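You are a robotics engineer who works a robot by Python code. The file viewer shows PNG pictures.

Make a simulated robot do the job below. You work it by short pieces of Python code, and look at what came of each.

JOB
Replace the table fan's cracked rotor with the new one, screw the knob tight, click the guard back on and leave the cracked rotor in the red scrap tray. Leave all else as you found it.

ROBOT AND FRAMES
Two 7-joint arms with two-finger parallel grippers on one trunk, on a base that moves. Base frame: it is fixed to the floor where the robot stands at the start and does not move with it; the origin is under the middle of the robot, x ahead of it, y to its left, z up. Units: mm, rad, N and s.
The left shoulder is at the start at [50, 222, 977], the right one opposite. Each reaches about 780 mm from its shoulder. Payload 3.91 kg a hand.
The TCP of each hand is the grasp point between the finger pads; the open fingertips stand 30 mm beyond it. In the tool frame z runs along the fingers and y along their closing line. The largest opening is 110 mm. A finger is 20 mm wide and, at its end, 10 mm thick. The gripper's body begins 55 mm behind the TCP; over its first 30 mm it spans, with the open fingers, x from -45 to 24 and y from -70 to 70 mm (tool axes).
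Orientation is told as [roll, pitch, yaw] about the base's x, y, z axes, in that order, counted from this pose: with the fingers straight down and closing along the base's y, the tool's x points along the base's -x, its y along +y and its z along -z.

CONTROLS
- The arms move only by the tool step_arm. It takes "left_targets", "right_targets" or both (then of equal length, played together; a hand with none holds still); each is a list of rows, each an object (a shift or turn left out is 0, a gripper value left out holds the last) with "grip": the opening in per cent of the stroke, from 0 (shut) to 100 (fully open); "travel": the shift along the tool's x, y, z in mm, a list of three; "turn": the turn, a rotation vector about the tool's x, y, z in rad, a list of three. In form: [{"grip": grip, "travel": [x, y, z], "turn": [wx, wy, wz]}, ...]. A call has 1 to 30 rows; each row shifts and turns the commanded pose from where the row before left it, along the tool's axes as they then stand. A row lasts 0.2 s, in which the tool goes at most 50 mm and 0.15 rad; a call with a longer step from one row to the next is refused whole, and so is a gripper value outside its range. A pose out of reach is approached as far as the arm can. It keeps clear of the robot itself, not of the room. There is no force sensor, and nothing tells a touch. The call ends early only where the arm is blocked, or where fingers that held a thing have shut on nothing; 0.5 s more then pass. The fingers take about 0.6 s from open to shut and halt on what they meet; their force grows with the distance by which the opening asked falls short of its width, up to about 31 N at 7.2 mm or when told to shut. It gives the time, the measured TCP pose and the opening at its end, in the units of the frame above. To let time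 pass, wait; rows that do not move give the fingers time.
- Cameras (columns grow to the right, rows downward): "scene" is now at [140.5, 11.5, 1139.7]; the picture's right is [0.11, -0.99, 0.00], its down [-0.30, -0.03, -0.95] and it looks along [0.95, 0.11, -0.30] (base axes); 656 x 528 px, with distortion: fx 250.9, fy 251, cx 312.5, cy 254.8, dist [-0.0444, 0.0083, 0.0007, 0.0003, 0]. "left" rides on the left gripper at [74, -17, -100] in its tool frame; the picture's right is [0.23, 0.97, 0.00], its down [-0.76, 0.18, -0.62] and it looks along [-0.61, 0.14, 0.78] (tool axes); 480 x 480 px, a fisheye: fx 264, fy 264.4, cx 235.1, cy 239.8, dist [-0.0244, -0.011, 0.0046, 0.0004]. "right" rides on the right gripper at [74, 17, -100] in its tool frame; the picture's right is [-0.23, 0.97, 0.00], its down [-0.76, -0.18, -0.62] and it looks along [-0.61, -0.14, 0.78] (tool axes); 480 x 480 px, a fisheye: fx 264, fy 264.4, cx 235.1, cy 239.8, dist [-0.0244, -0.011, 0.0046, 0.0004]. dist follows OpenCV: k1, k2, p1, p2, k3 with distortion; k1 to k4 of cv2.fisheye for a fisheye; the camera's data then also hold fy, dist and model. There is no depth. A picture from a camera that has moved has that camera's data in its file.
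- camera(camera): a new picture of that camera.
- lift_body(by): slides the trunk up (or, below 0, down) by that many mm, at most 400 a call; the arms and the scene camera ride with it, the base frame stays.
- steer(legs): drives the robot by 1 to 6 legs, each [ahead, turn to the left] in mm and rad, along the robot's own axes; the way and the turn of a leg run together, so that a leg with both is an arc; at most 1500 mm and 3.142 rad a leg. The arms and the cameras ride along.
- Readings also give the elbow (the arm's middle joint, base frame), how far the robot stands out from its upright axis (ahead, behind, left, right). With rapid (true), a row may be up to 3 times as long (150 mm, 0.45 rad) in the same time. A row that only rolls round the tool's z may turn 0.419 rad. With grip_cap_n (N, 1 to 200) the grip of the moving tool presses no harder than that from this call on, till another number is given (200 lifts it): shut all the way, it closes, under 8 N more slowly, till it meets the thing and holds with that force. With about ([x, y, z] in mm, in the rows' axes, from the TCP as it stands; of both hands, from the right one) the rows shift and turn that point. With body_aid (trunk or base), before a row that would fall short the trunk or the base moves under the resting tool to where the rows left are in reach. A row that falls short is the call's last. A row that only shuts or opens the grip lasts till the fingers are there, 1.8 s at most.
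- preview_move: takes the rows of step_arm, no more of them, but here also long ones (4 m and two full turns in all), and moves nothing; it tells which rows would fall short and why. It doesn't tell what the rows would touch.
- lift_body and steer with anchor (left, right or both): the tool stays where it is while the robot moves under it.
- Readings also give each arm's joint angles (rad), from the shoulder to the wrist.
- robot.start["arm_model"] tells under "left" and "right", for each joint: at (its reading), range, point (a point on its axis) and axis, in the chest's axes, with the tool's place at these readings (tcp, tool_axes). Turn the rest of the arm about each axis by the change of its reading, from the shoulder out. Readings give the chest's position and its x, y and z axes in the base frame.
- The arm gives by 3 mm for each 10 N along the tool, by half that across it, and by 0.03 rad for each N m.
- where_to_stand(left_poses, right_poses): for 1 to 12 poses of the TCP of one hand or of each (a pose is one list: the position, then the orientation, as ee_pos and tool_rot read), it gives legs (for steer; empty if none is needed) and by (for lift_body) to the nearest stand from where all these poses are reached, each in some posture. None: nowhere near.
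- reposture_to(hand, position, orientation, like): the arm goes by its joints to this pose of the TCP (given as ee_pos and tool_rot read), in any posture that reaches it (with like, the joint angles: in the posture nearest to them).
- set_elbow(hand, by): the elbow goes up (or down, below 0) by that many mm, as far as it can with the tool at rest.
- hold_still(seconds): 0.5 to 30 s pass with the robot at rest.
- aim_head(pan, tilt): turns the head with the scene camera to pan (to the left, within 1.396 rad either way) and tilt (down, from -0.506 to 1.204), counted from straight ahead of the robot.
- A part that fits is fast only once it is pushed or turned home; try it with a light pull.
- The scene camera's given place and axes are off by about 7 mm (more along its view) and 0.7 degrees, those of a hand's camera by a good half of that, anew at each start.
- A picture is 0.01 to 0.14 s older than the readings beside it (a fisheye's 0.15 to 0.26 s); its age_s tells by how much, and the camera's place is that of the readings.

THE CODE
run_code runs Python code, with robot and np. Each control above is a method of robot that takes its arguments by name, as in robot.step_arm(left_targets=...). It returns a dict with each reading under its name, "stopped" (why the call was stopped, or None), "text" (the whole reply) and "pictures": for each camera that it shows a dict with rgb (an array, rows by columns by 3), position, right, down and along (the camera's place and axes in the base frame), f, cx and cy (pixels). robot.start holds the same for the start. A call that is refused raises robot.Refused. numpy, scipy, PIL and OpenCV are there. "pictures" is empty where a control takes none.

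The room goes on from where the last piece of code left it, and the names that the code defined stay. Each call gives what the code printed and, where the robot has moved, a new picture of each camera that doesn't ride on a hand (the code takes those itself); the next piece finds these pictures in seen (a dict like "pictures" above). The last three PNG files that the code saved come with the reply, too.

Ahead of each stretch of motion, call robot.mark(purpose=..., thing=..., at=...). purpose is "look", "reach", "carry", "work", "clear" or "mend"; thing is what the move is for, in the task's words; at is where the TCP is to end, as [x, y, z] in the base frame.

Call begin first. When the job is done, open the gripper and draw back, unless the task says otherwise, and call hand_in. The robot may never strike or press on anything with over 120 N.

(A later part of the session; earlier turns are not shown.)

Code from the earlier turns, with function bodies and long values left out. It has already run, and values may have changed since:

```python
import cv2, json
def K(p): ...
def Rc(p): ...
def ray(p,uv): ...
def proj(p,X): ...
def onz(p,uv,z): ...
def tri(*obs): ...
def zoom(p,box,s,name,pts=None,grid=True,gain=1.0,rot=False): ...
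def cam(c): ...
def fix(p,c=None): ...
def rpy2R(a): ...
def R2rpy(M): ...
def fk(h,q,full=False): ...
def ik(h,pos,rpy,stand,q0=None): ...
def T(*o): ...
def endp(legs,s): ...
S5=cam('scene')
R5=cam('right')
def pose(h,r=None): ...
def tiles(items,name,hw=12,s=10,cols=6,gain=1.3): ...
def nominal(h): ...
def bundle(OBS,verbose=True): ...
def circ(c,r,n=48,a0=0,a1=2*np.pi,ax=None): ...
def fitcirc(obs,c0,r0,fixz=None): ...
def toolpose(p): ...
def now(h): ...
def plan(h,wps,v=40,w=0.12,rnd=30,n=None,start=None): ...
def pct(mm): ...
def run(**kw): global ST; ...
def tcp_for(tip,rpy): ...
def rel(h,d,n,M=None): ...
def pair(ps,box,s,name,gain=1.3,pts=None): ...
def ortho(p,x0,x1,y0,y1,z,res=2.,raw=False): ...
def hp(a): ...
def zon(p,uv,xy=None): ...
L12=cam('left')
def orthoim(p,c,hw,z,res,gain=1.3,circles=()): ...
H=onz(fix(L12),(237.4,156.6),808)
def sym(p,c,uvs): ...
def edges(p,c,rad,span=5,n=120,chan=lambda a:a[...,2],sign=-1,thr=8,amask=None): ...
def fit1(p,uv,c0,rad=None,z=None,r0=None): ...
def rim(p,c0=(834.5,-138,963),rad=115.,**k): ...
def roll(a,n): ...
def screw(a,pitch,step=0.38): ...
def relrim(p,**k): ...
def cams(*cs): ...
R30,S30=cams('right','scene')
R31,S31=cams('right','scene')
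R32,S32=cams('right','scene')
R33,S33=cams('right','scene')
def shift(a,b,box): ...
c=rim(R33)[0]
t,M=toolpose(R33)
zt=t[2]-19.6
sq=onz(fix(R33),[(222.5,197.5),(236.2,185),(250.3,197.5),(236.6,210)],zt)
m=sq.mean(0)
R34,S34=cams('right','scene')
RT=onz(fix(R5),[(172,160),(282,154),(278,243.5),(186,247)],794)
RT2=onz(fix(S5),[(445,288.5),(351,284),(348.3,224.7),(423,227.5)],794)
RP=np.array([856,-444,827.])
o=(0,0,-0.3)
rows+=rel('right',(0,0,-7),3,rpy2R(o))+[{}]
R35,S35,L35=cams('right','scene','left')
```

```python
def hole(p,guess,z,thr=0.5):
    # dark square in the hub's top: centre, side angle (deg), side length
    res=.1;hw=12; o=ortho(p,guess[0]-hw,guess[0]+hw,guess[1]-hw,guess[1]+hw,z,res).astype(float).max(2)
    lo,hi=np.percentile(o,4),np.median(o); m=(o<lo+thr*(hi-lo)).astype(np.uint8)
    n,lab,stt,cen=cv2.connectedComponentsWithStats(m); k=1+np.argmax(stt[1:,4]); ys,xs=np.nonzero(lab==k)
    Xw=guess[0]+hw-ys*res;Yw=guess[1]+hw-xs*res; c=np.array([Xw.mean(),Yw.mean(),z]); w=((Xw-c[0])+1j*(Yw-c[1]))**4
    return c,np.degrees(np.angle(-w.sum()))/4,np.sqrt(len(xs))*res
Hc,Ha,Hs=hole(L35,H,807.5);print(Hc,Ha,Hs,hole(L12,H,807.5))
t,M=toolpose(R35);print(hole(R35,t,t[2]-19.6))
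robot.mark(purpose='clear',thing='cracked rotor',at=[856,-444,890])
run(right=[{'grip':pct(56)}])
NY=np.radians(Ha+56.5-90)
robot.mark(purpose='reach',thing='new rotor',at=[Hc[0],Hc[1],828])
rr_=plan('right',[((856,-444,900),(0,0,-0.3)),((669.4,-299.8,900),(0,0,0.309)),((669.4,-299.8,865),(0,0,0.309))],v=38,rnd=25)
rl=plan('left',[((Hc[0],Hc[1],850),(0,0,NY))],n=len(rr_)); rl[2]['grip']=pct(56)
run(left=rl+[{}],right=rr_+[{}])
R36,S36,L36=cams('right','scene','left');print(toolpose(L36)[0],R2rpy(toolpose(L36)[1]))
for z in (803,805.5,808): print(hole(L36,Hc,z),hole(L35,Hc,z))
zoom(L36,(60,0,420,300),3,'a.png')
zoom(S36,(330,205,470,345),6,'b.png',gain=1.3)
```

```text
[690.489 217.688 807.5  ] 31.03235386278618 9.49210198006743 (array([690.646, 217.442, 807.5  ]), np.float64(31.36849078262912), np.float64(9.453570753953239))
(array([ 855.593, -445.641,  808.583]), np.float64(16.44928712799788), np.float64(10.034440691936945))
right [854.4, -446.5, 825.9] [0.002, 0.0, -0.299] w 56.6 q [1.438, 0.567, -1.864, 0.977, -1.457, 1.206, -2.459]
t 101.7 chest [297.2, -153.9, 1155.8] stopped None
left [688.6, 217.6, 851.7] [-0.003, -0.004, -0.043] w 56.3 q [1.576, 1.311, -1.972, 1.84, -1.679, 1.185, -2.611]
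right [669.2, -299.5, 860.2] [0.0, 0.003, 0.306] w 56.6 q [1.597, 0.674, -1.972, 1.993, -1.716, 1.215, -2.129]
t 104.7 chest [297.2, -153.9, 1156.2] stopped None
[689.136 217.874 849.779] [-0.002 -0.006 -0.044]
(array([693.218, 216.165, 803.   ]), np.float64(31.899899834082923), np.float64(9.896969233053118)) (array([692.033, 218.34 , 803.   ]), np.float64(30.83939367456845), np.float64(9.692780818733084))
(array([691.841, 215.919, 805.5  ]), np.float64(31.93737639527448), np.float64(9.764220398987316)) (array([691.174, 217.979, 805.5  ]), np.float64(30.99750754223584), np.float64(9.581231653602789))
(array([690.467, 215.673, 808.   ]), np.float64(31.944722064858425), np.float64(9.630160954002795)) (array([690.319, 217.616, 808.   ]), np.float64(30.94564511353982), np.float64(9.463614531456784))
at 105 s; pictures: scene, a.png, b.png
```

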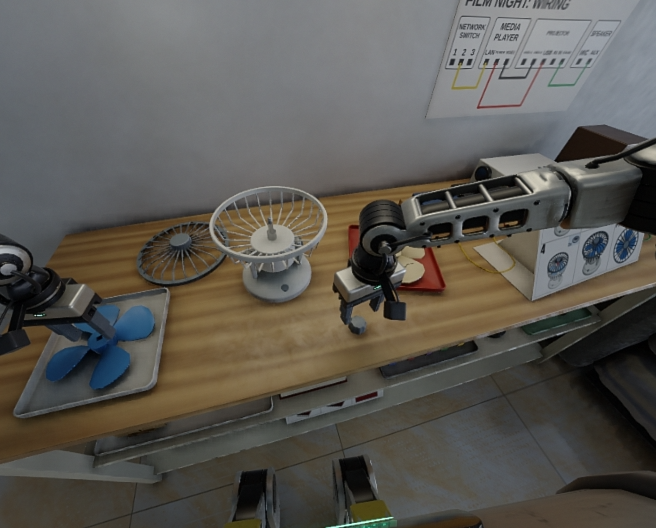

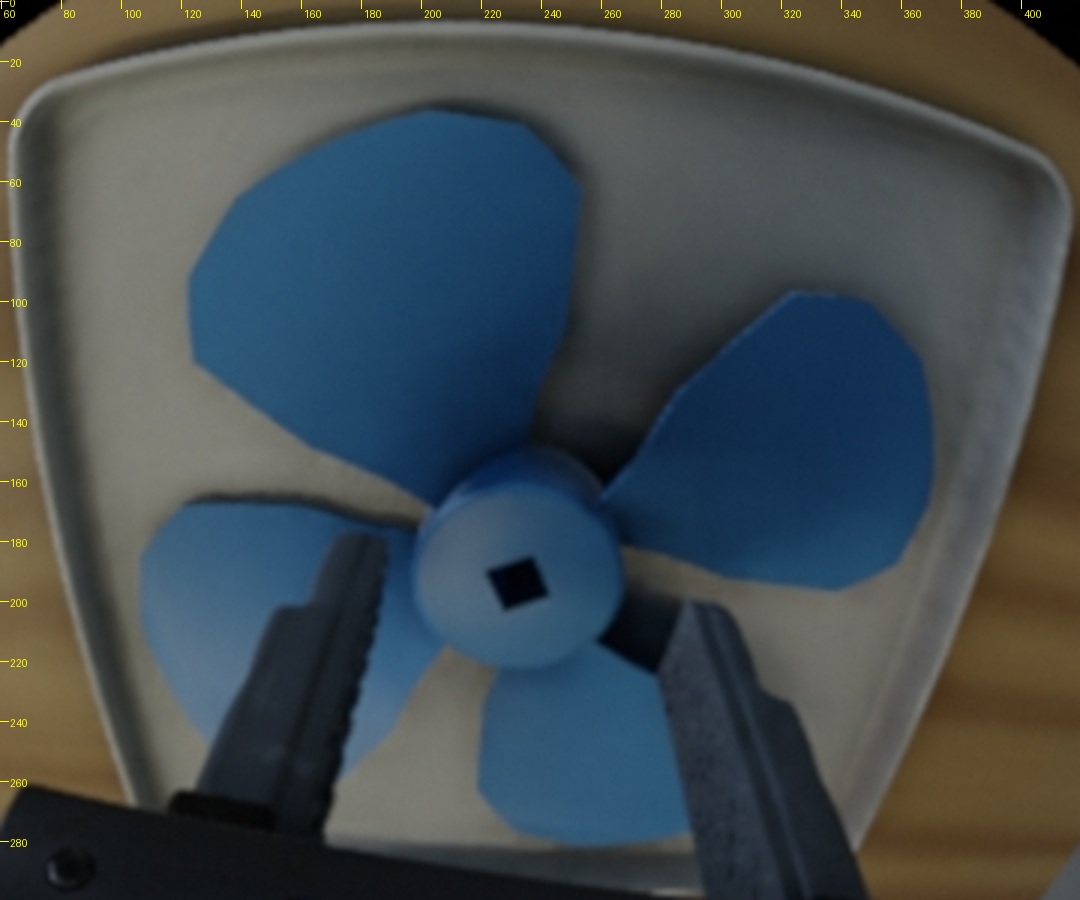

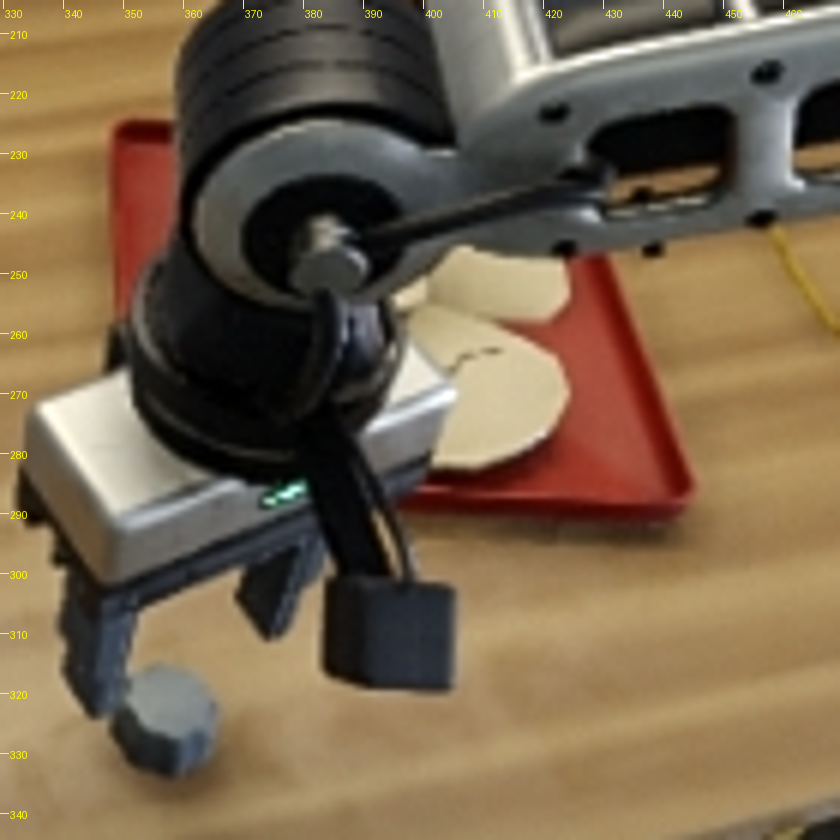

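```python
for z in (803,805.5,808):
    a=onz(fix(L36),[(197.3,192),(267.5,194)],z); b=onz(fix(L36),[(124,119.5),(324,96.5)],z-3); print(z,np.linalg.norm(a[0]-a[1]),np.linalg.norm(b[0]-b[1])/2**.5)
Hc,Ha,Hs=hole(L36,Hc,806.5)
NY=np.radians(Ha+56.5-90); NG=Hc+[0,0,20.3]
run(left=plan('left',[(NG,(0,0,NY))],v=14)+[{},{'grip':0},{}])
S37,L37=cams('scene','left');t,M=toolpose(L37);print(NG,t,R2rpy(M))
print(hole(L37,Hc,806.5))
zoom(L37,(60,0,420,300),3,'a.png',gain=1.5)
zoom(S37,(20,270,180,410),6,'b.png',gain=1.5)
```

```text
803 44.19430472324238 82.06726559399655
805.5 43.43334122364556 80.68278967025333
808 42.672377724048786 79.29831374651009
left [692.6, 217.0, 825.8] [-0.006, 0.004, -0.023] w 42.6 q [1.518, 1.264, -1.983, 1.785, -1.686, 1.126, -2.592]
t 106.5 chest [297.0, -154.0, 1156.2] stopped None
[691.291 215.82  826.8  ] [692.594 215.971 826.249] [-0.005  0.005 -0.025]
(array([692.842, 216.28 , 806.5  ]), np.float64(34.111032087761565), np.float64(9.890904913100723))
at 107 s; pictures: scene, a.png, b.png
```

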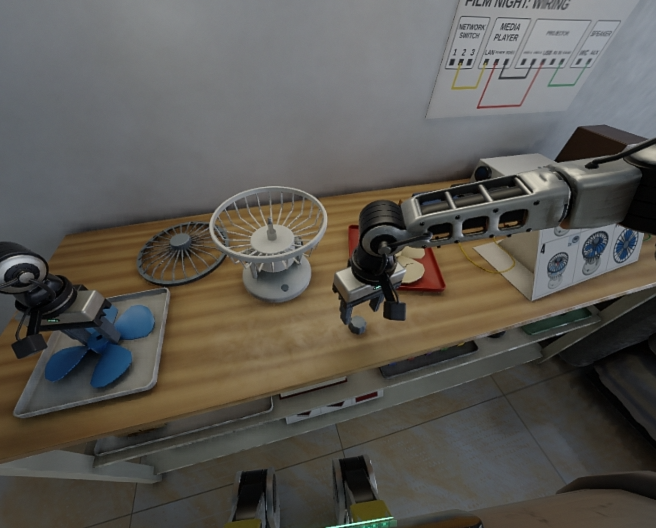

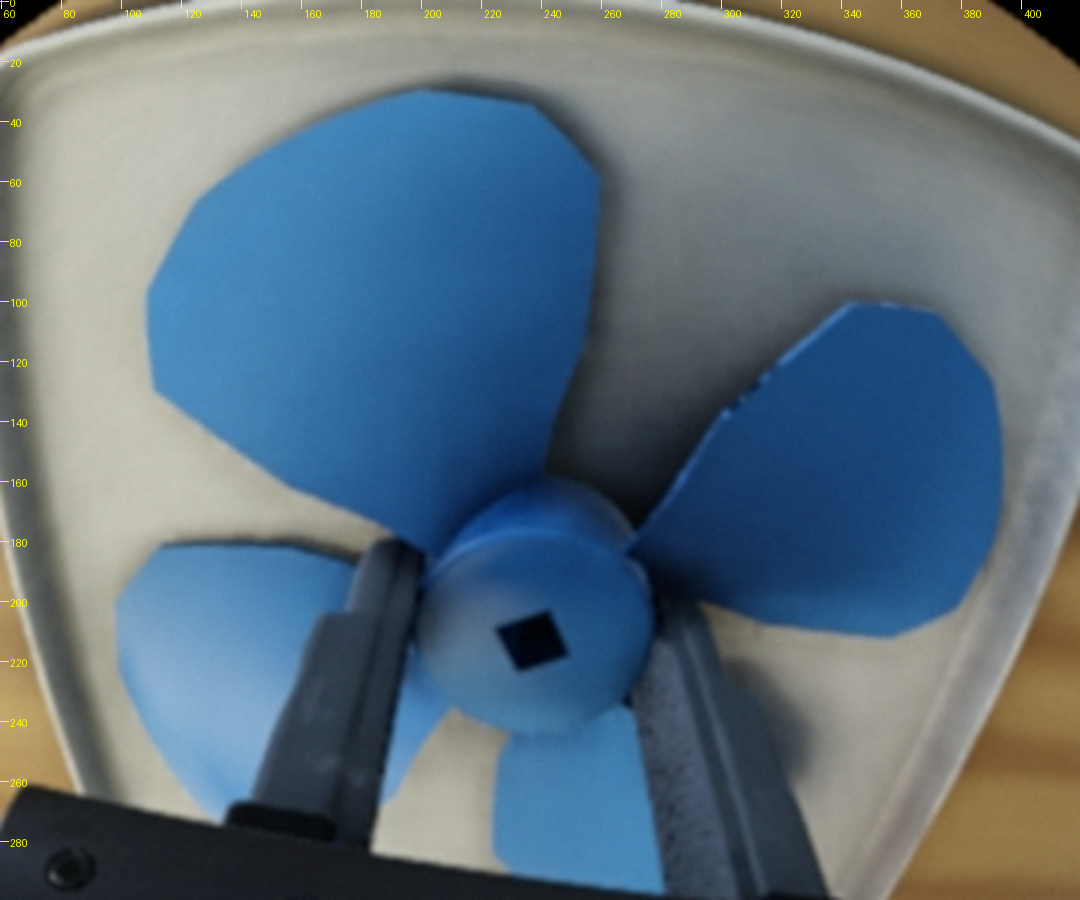

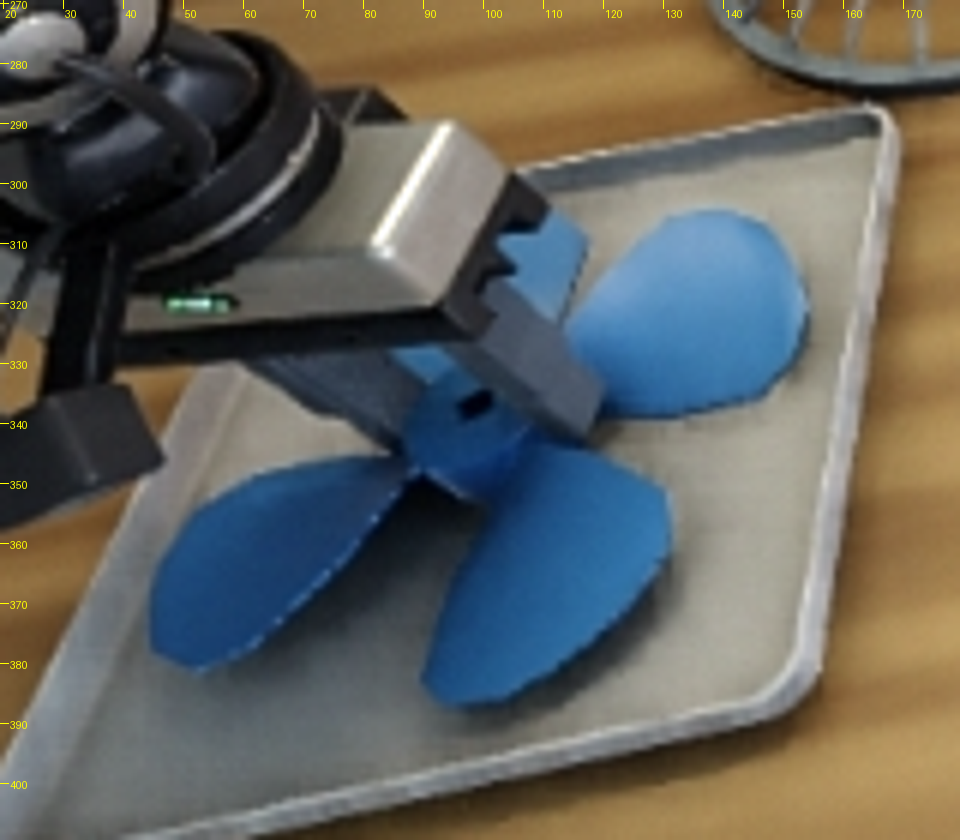

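```python
IY=np.radians(14.8-35.5)
robot.mark(purpose='carry',thing='new rotor',at=[835,-139,967])
rows=plan('left',[((692.6,216,1055),(0,0,-0.1)),((835,-139,1055),(0,0,IY)),((835,-139,1016),(0,0,IY))],v=36,rnd=25)
run(left=rows+[{},{}])
S38,L38,R38=cams('scene','left','right');t,M=toolpose(L38);print(relrim(L38),R2rpy(M))
print(hole(L38,t,t[2]-19.8))
c38=rim(L38)[0]
zoom(L38,(40,0,440,320),3,'a.png',gain=1.3,pts=proj(fix(L38),circ(c38,115,90)))
pair([S35,S38],(235,170,305,255),11,'b.png')
```

```text
left [831.9, -140.2, 1013.8] [0.001, -0.002, -0.363] w 42.6 q [1.731, 0.138, -1.686, 1.068, -1.389, 1.567, -2.564]
t 111.2 chest [297.5, -154.3, 1155.4] stopped None
('tcp', array([ 831.9, -140.4, 1013.4]), 'rim', array([ 834.1, -137.8,  960.7]), 'in tool', array([-0.87,  3.06, 52.66]), 80) [ 0.003 -0.004 -0.367]
(array([ 832.48 , -140.12 ,  993.565]), np.float64(13.992221564527457), np.float64(9.88483687270559))
at 111 s; pictures: scene, a.png, b.png
```

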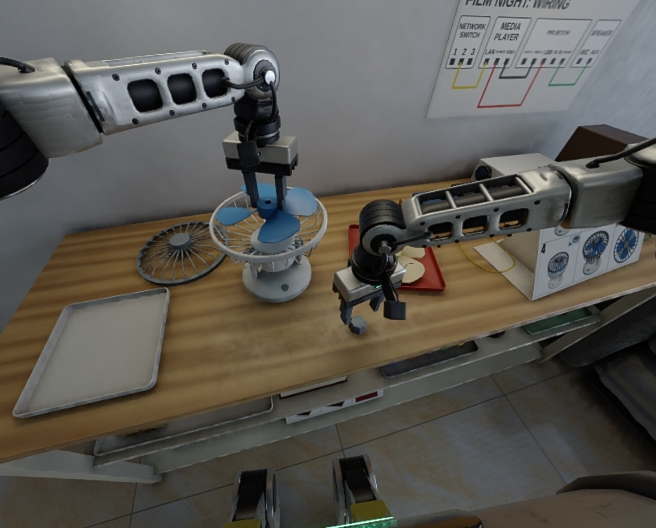

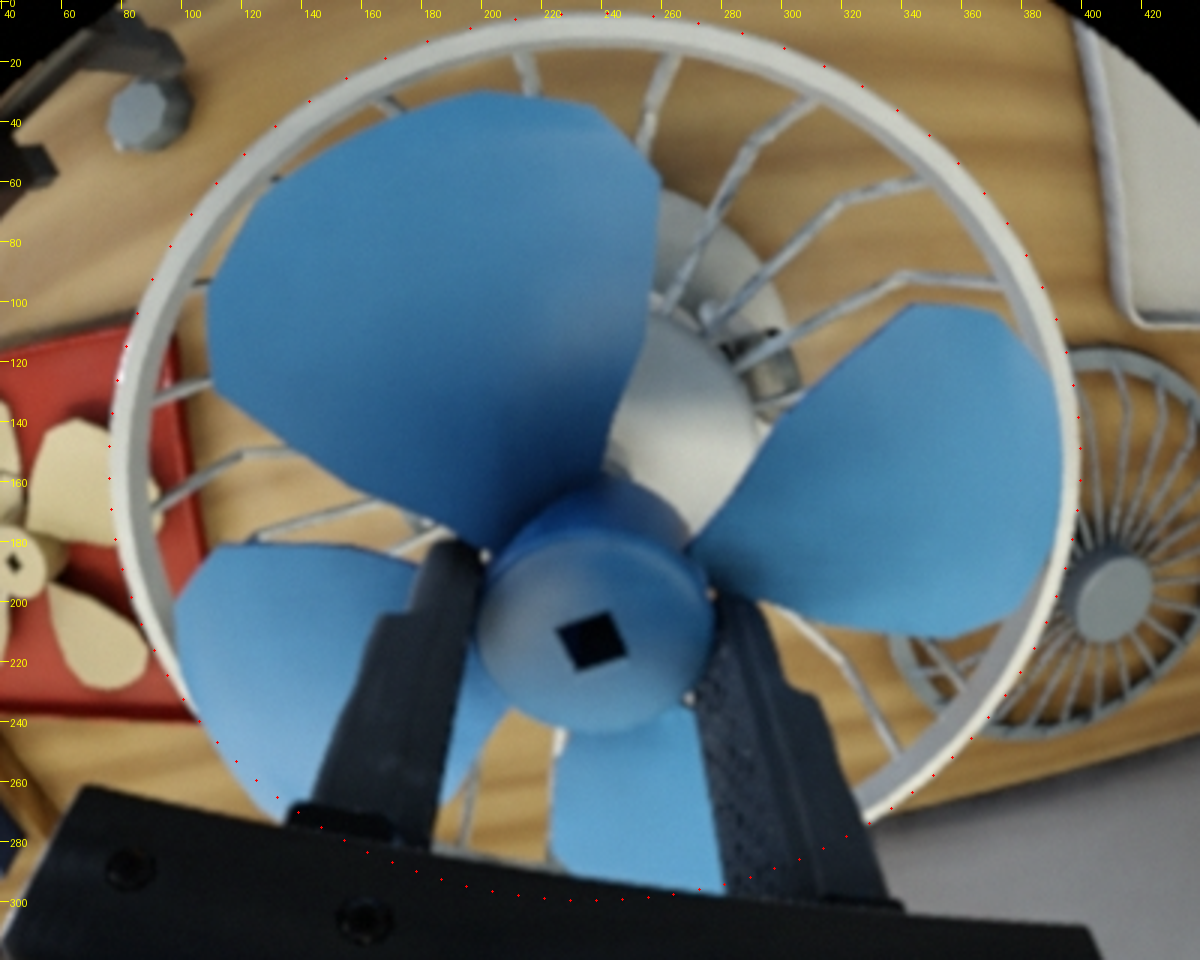

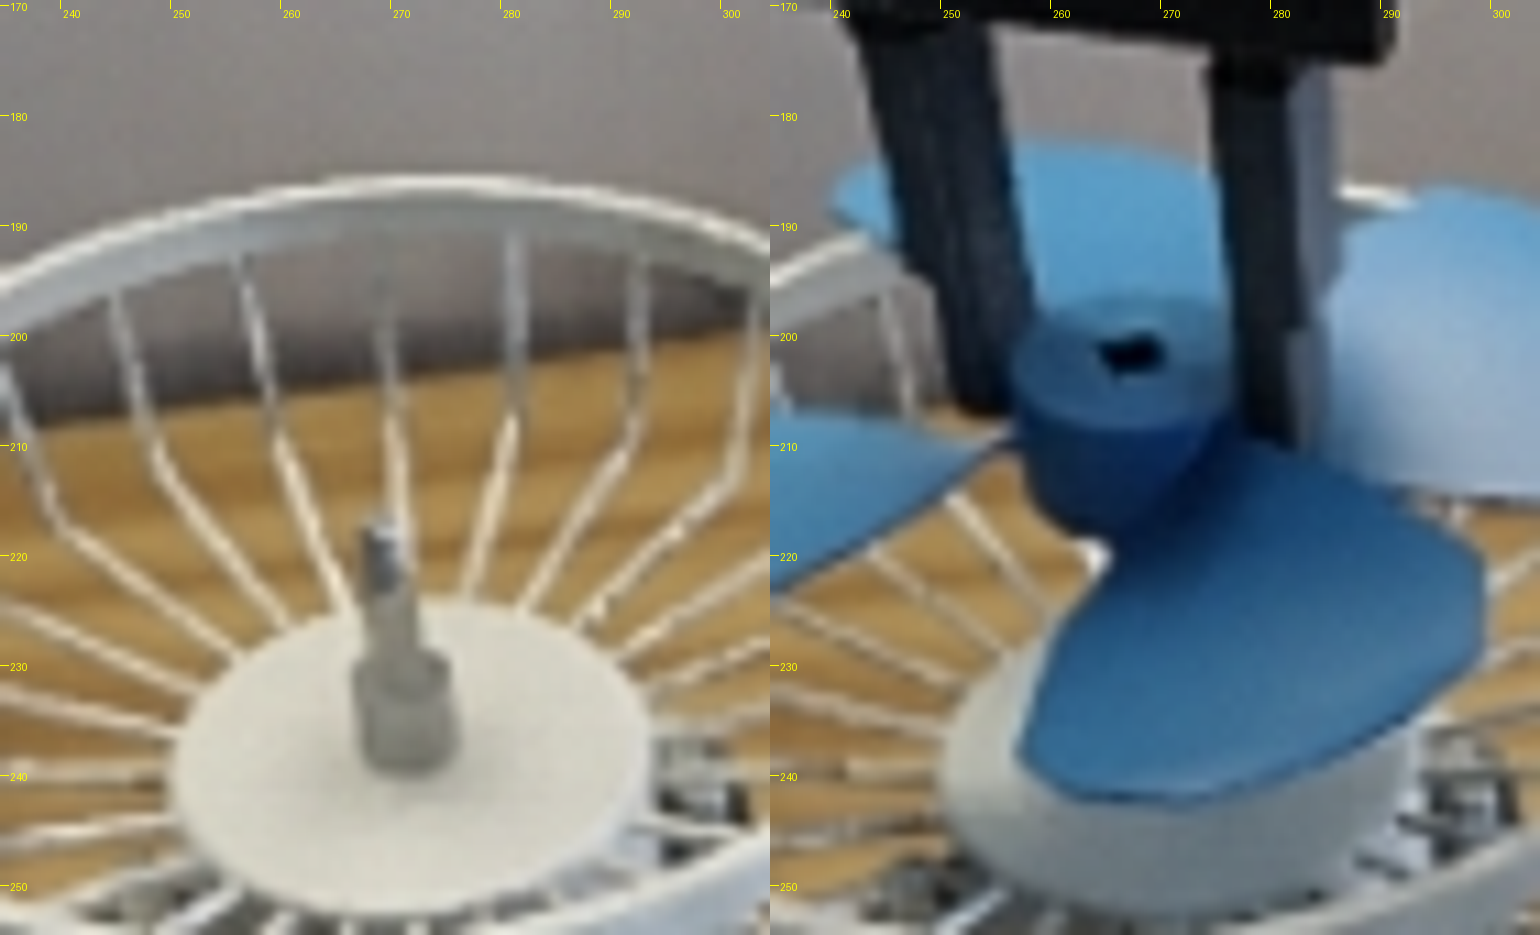

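```python
def dark(p,uv,r=5):
    x,y=int(round(uv[0])),int(round(uv[1])); a=p['rgb'][y-3:y+4,x-r:x+r+1].astype(float).max(2); w=np.clip(np.percentile(a,70)*.9-a,0,None)
    Y,Xx=np.mgrid[y-3:y+4,x-r:x+r+1]; return np.array([(w*Xx).sum(),(w*Y).sum()])/w.sum()
for p,uv in ((S38,(267.5,201.7)),(S34,(266.6,200.3))):
    d=dark(p,uv);print(d,zon(S35,d), shift(S35,p,(238,275,315,306)))
print('stud',zon(S35,(269.1,219)),'collar',zon(S35,(271.4,235)),'oldhub',zon(S35,(269.0,221.7)))
# mean of several still pictures for a cleaner rim fit
Ls=[cam('left') for _ in range(4)]
print([rim(p)[0].round(2) for p in Ls])
uv=edges(L38,c38,115,span=3);W=onz(fix(L38),uv,c38[2])-c38
print(np.c_[np.degrees(np.arctan2(W[:,1],W[:,0])),np.linalg.norm(W,axis=1)-115][::3].round(1).tolist())
```

```text
[267.498 201.915] [ 834.637 -140.88   994.103] (array([0.05, 0.  ], dtype=float32), 0.966)
[266.398 200.893] [ 834.507 -139.093  996.658] (array([0.1 , 0.28], dtype=float32), 0.957)
stud [ 834.519 -139.248  953.214] collar [ 834.514 -139.186  909.989] oldhub [ 834.441 -138.262  946.424]
[array([ 834.09, -137.8 ,  960.71]), array([ 834.11, -137.81,  960.73]), array([ 834.11, -137.8 ,  960.72]), array([ 834.1 , -137.8 ,  960.72])]
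[[3.0, -1.6], [36.0, 0.6], [45.0, 0.0], [54.0, -0.0], [63.0, -0.4], [72.0, 0.3], [81.0, 0.1], [90.0, -0.2], [99.0, -0.0], [108.0, 0.4], [117.0, -0.0], [126.0, 0.1], [135.0, 0.1], [144.0, -0.1], [153.0, 0.1], [162.0, -0.1], [-174.0, -0.3], [-165.0, -0.1], [-156.0, 0.1], [-147.0, 0.1], [-138.0, -0.1], [-129.0, 0.4], [-120.0, 0.3], [-111.0, -0.3], [-102.0, -0.0], [-93.0, -0.1], [-84.0, -0.3], [-75.0, 0.1]]
at 111 s; pictures: none, as the robot has not moved
```

```python
def off(p):
    t,M=toolpose(p); h=hole(p,t,t[2]-19.8); c=rim(p,c0=(834.3,-138,961))[0]
    print('tcp',t.round(1),'rpy',R2rpy(M),'rim',c.round(1),'rim-hole',(c-h[0]).round(2),'angle',round(h[1],1),'tcp above rim',round(t[2]-c[2],1)); return c-h[0]
rows=rel('left',(1.7,2.1,-4),2); rows[0]['turn']=[0,0,-0.012]
run(left=rows+[{},{}])
S39,L39=cams('scene','left');d=off(L39)
if np.hypot(*d[:2])<1.0:
    robot.mark(purpose='work',thing='new rotor',at=[834,-138,966])
    run(left=rel('left',(d[0]*.7,d[1]*.7,-2),1)+rel('left',(0,0,-10),3)+[{},{}])
    S39,L39=cams('scene','left');d=off(L39)
pair([S38,S39],(235,170,305,255),11,'b.png')
pair([L38,L39],(60,0,420,300),2.3,'a.png')
```

```text
left [833.9, -136.1, 1008.9] [0.005, 0.0, -0.351] w 42.6 q [1.724, 0.138, -1.691, 1.058, -1.395, 1.564, -2.559]
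t 112.1 chest [297.4, -154.3, 1155.4] stopped None
tcp [ 835.1 -138.4 1009.6] rpy [ 0.007 -0.    -0.352] rim [ 835.  -138.6  961.7] rim-hole [ -0.53  -0.5  -28.11] angle 14.7 tcp above rim 47.9
left [834.3, -138.8, 997.4] [0.005, 0.0, -0.351] w 42.6 q [1.705, 0.14, -1.7, 1.065, -1.407, 1.543, -2.555]
t 113.4 chest [297.5, -154.3, 1155.4] stopped None
tcp [ 834.8 -138.9  996.6] rpy [ 0.006  0.    -0.353] rim [ 834.4 -138.9  960.9] rim-hole [ -0.93  -0.34 -15.89] angle 14.7 tcp above rim 35.7
at 113 s; pictures: scene, b.png, a.png
```

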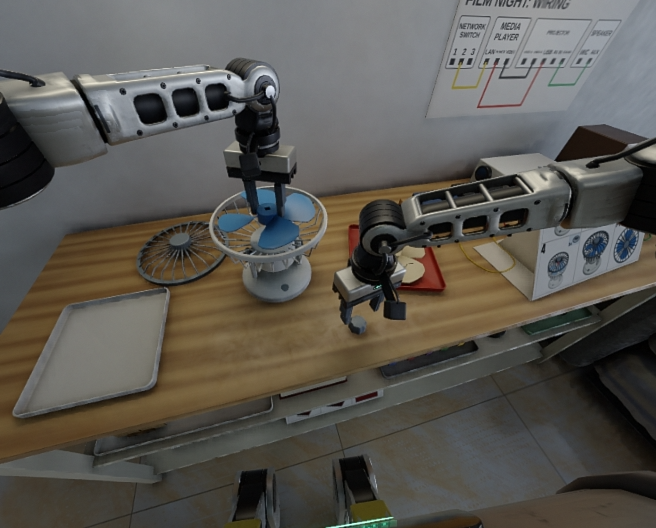

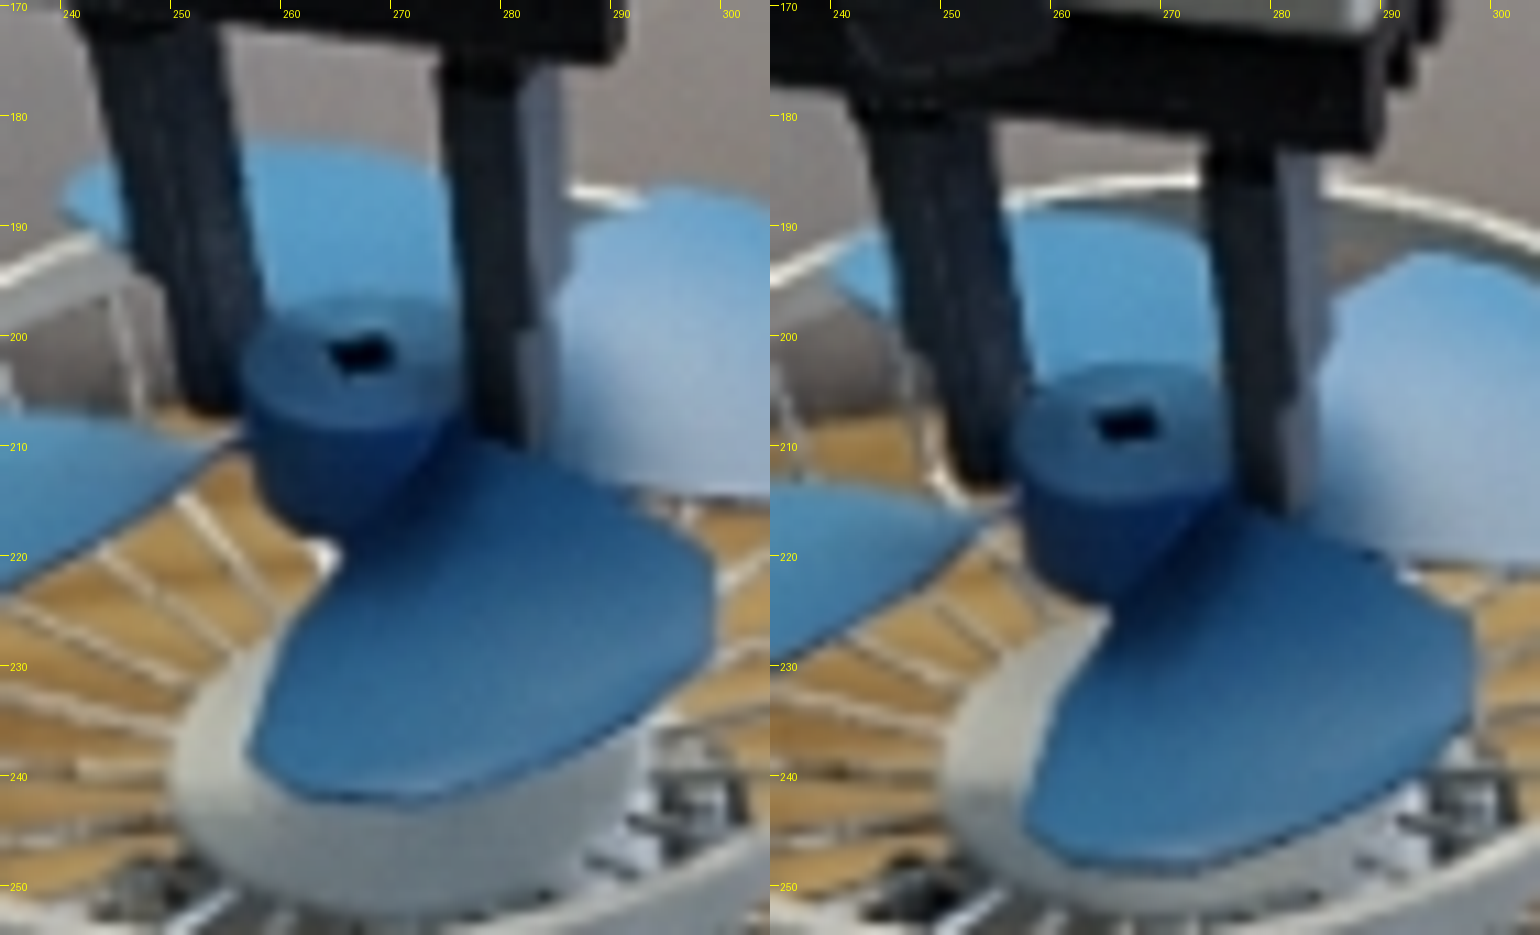

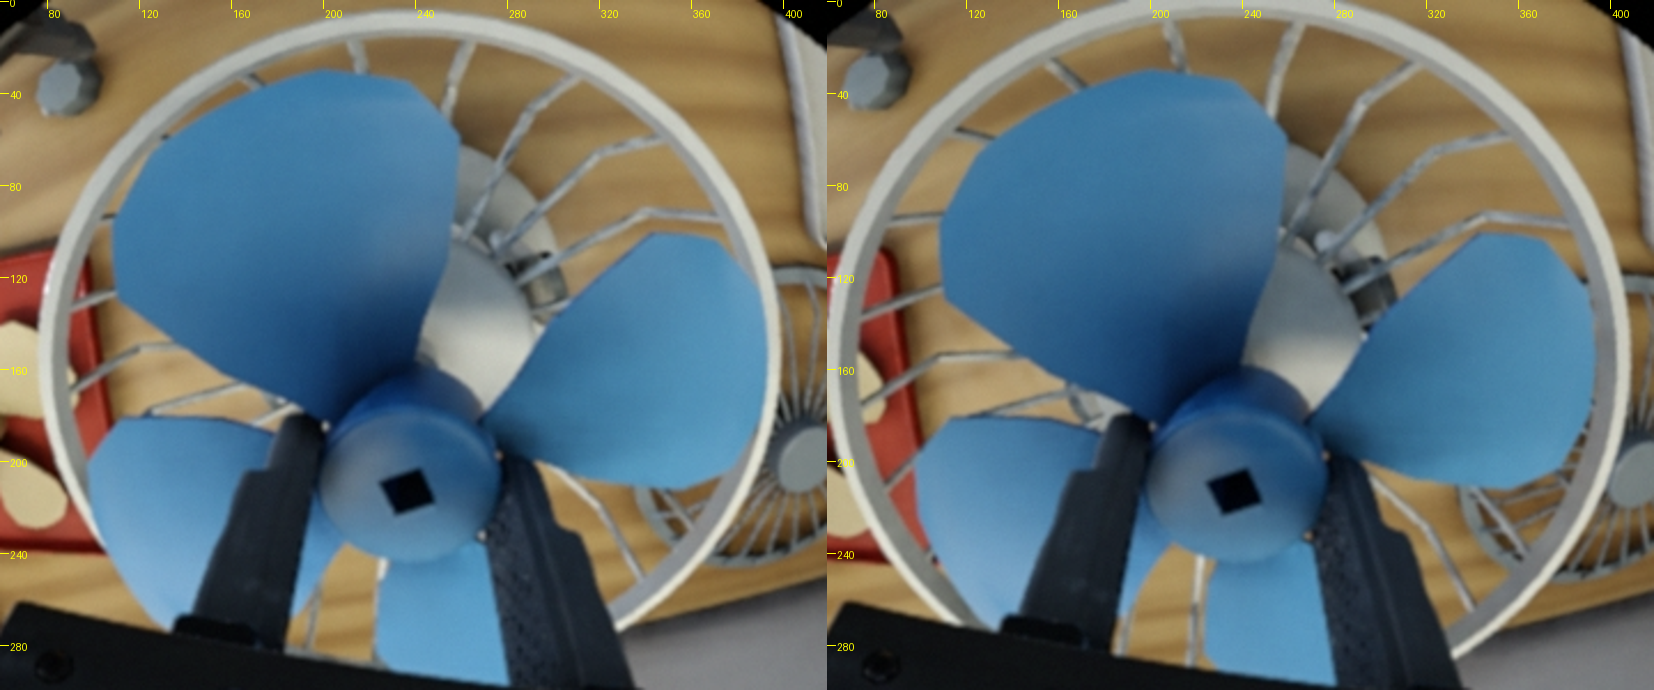

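```python
run(left=rel('left',(-0.8,-0.5,-2),1)+rel('left',(0,0,-11),4)+[{},{}])
S40,L40=cams('scene','left');d=off(L40)
if d[2]>-5.5:
    run(left=rel('left',(d[0]*.5,d[1]*.5,-(15-d[2])),5)+rel('left',(0,0,-3.5),2)+[{},{}])
    S40,L40=cams('scene','left');d=off(L40)
print('base',shift(S35,S40,(238,275,315,306)))
pair([S32,S40],(235,170,305,255),11,'b.png')
pair([L39,L40],(170,140,310,260),6,'a.png',gain=1.6)
```

```text
left [834.7, -137.4, 985.2] [0.004, -0.001, -0.352] w 42.6 q [1.684, 0.14, -1.709, 1.07, -1.417, 1.522, -2.55]
t 114.9 chest [297.5, -154.3, 1155.4] stopped None
tcp [ 834.3 -139.4  984.1] rpy [ 0.005 -0.001 -0.353] rim [ 834.6 -139.1  960.3] rim-hole [-0.99 -0.   -3.98] angle 10.7 tcp above rim 23.8
left [834.0, -139.5, 965.2] [0.004, -0.009, -0.351] w 42.6 q [1.669, 0.141, -1.751, 1.079, -1.414, 1.466, -2.546]
t 116.8 chest [297.4, -154.3, 1155.1] stopped None
tcp [ 836.  -138.   964.9] rpy [ 0.004 -0.01  -0.352] rim [ 836.2 -137.1  960.7] rim-hole [ 0.55 -3.6  15.59] angle -28.7 tcp above rim 4.2
base (array([-0.08,  0.08], dtype=float32), 0.96)
at 117 s; pictures: scene, b.png, a.png
```

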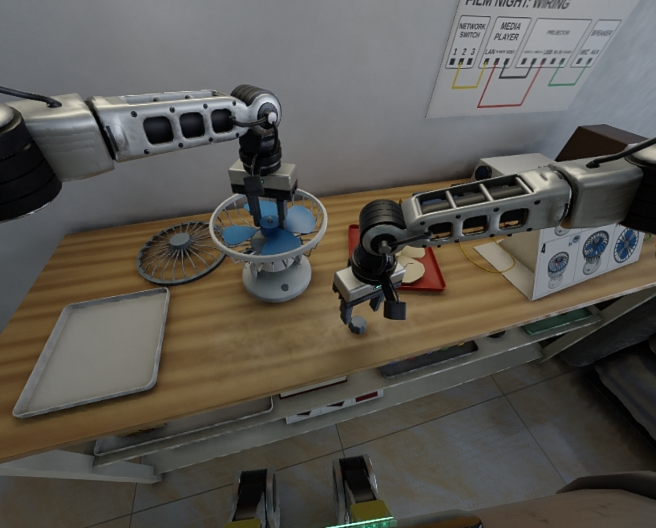

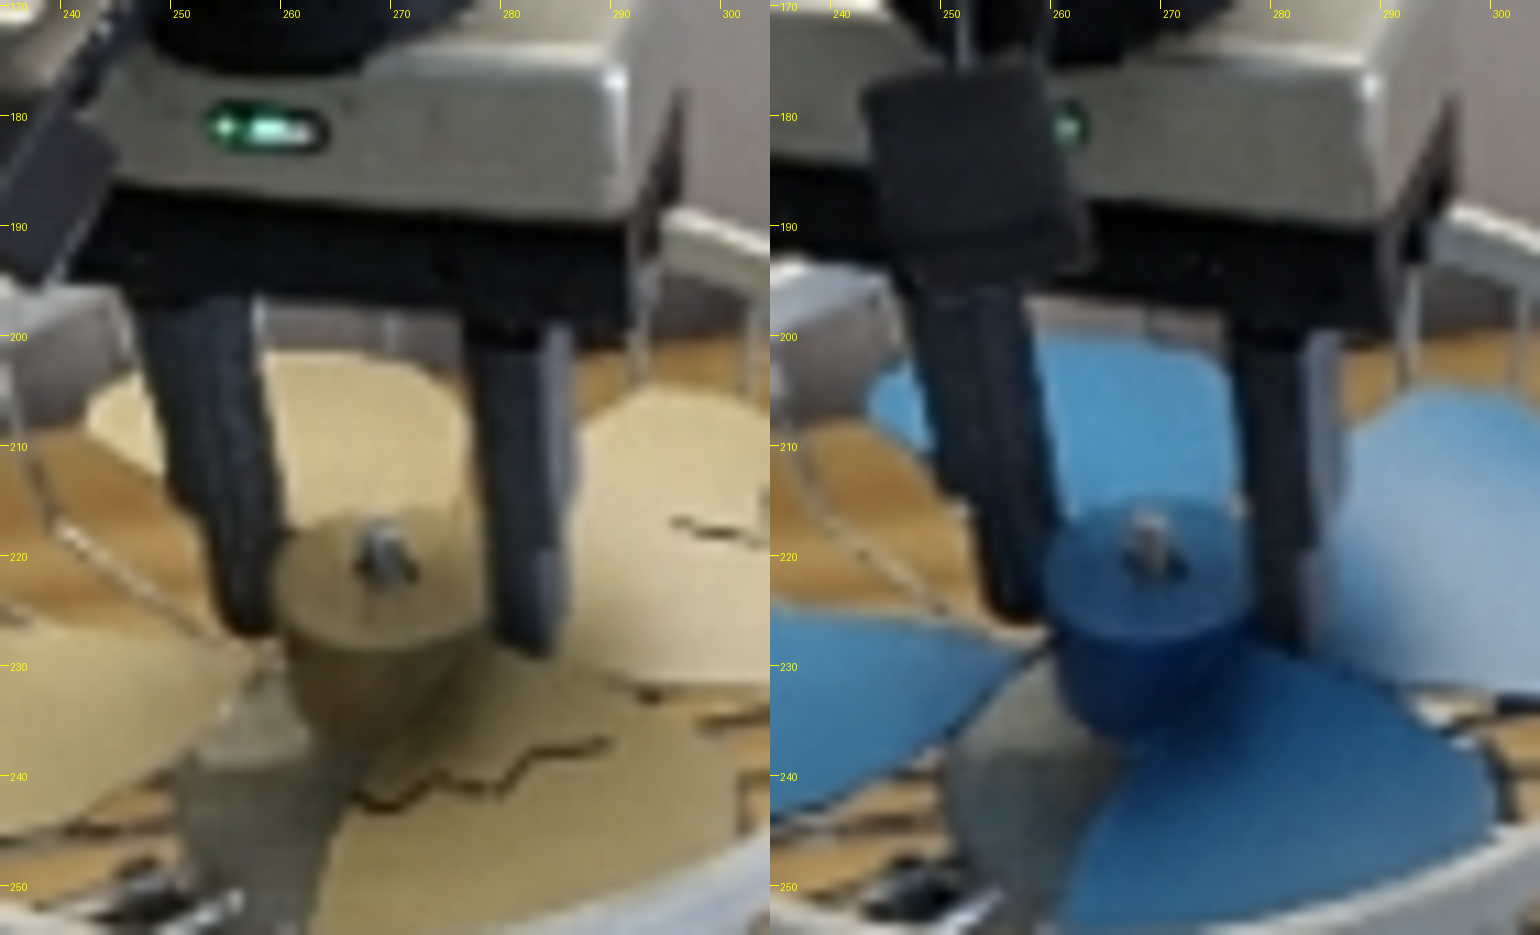

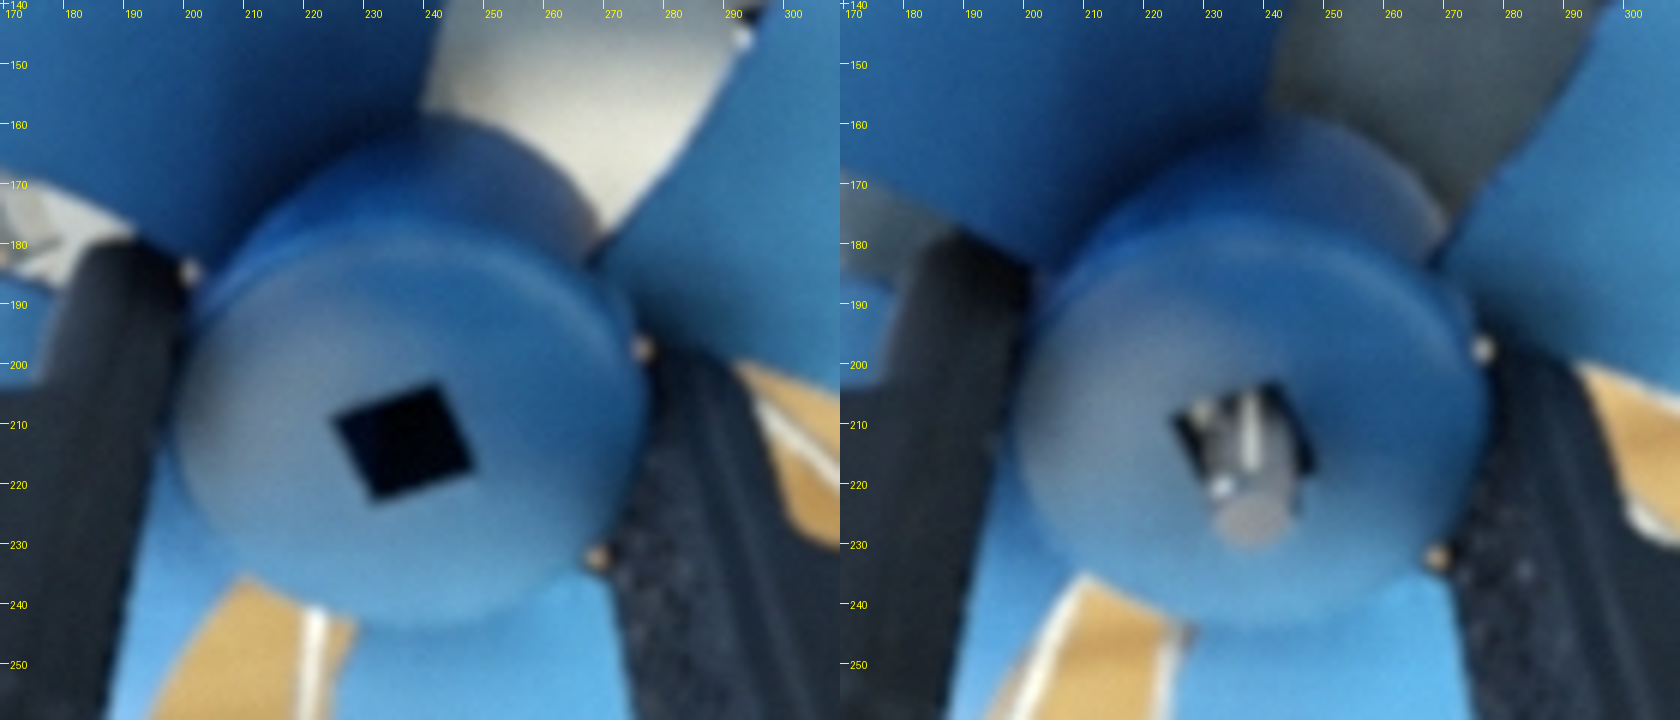

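```python
run(left=rel('left',(0,0,-3),2)+[{}])
S41,L41=cams('scene','left');print(relrim(L40),relrim(L41))
robot.mark(purpose='clear',thing='new rotor',at=[835,-138,1045])
run(left=rel('left',(0,0,5),1)+[{'grip':pct(54)}])
S42,L42,R42=cams('scene','left','right');print(relrim(L42))
pair([S31,S41,S42],(245,195,295,250),10,'b.png')
pair([L41,L42],(170,140,310,260),6,'a.png',gain=1.6)
pair([R30,R42],(170,100,310,250),5,'c.png')
```

```text
left [834.0, -139.3, 965.1] [0.003, -0.011, -0.352] w 42.6 q [1.667, 0.143, -1.751, 1.082, -1.414, 1.464, -2.546]
t 117.5 chest [297.0, -154.4, 1155.2] stopped None
('tcp', array([ 836. , -138. ,  964.9]), 'rim', array([ 836.2, -137.1,  960.7]), 'in tool', array([0.17, 0.89, 4.2 ]), 58) ('tcp', array([ 836.7, -137.7,  963.7]), 'rim', array([ 836.8, -136.9,  959.5]), 'in tool', array([0.18, 0.79, 4.21]), 58)
left [833.5, -137.1, 964.2] [0.007, -0.001, -0.349] w 53.5 q [1.669, 0.138, -1.752, 1.08, -1.412, 1.473, -2.541]
t 118.2 chest [297.4, -154.3, 1154.9] stopped None
('tcp', array([ 832.9, -140.4,  964.2]), 'rim', array([ 834.5, -139.8,  961.4]), 'in tool', array([-1.29,  1.15,  2.88]), 58)
at 118 s; pictures: scene, b.png, a.png, c.png
```

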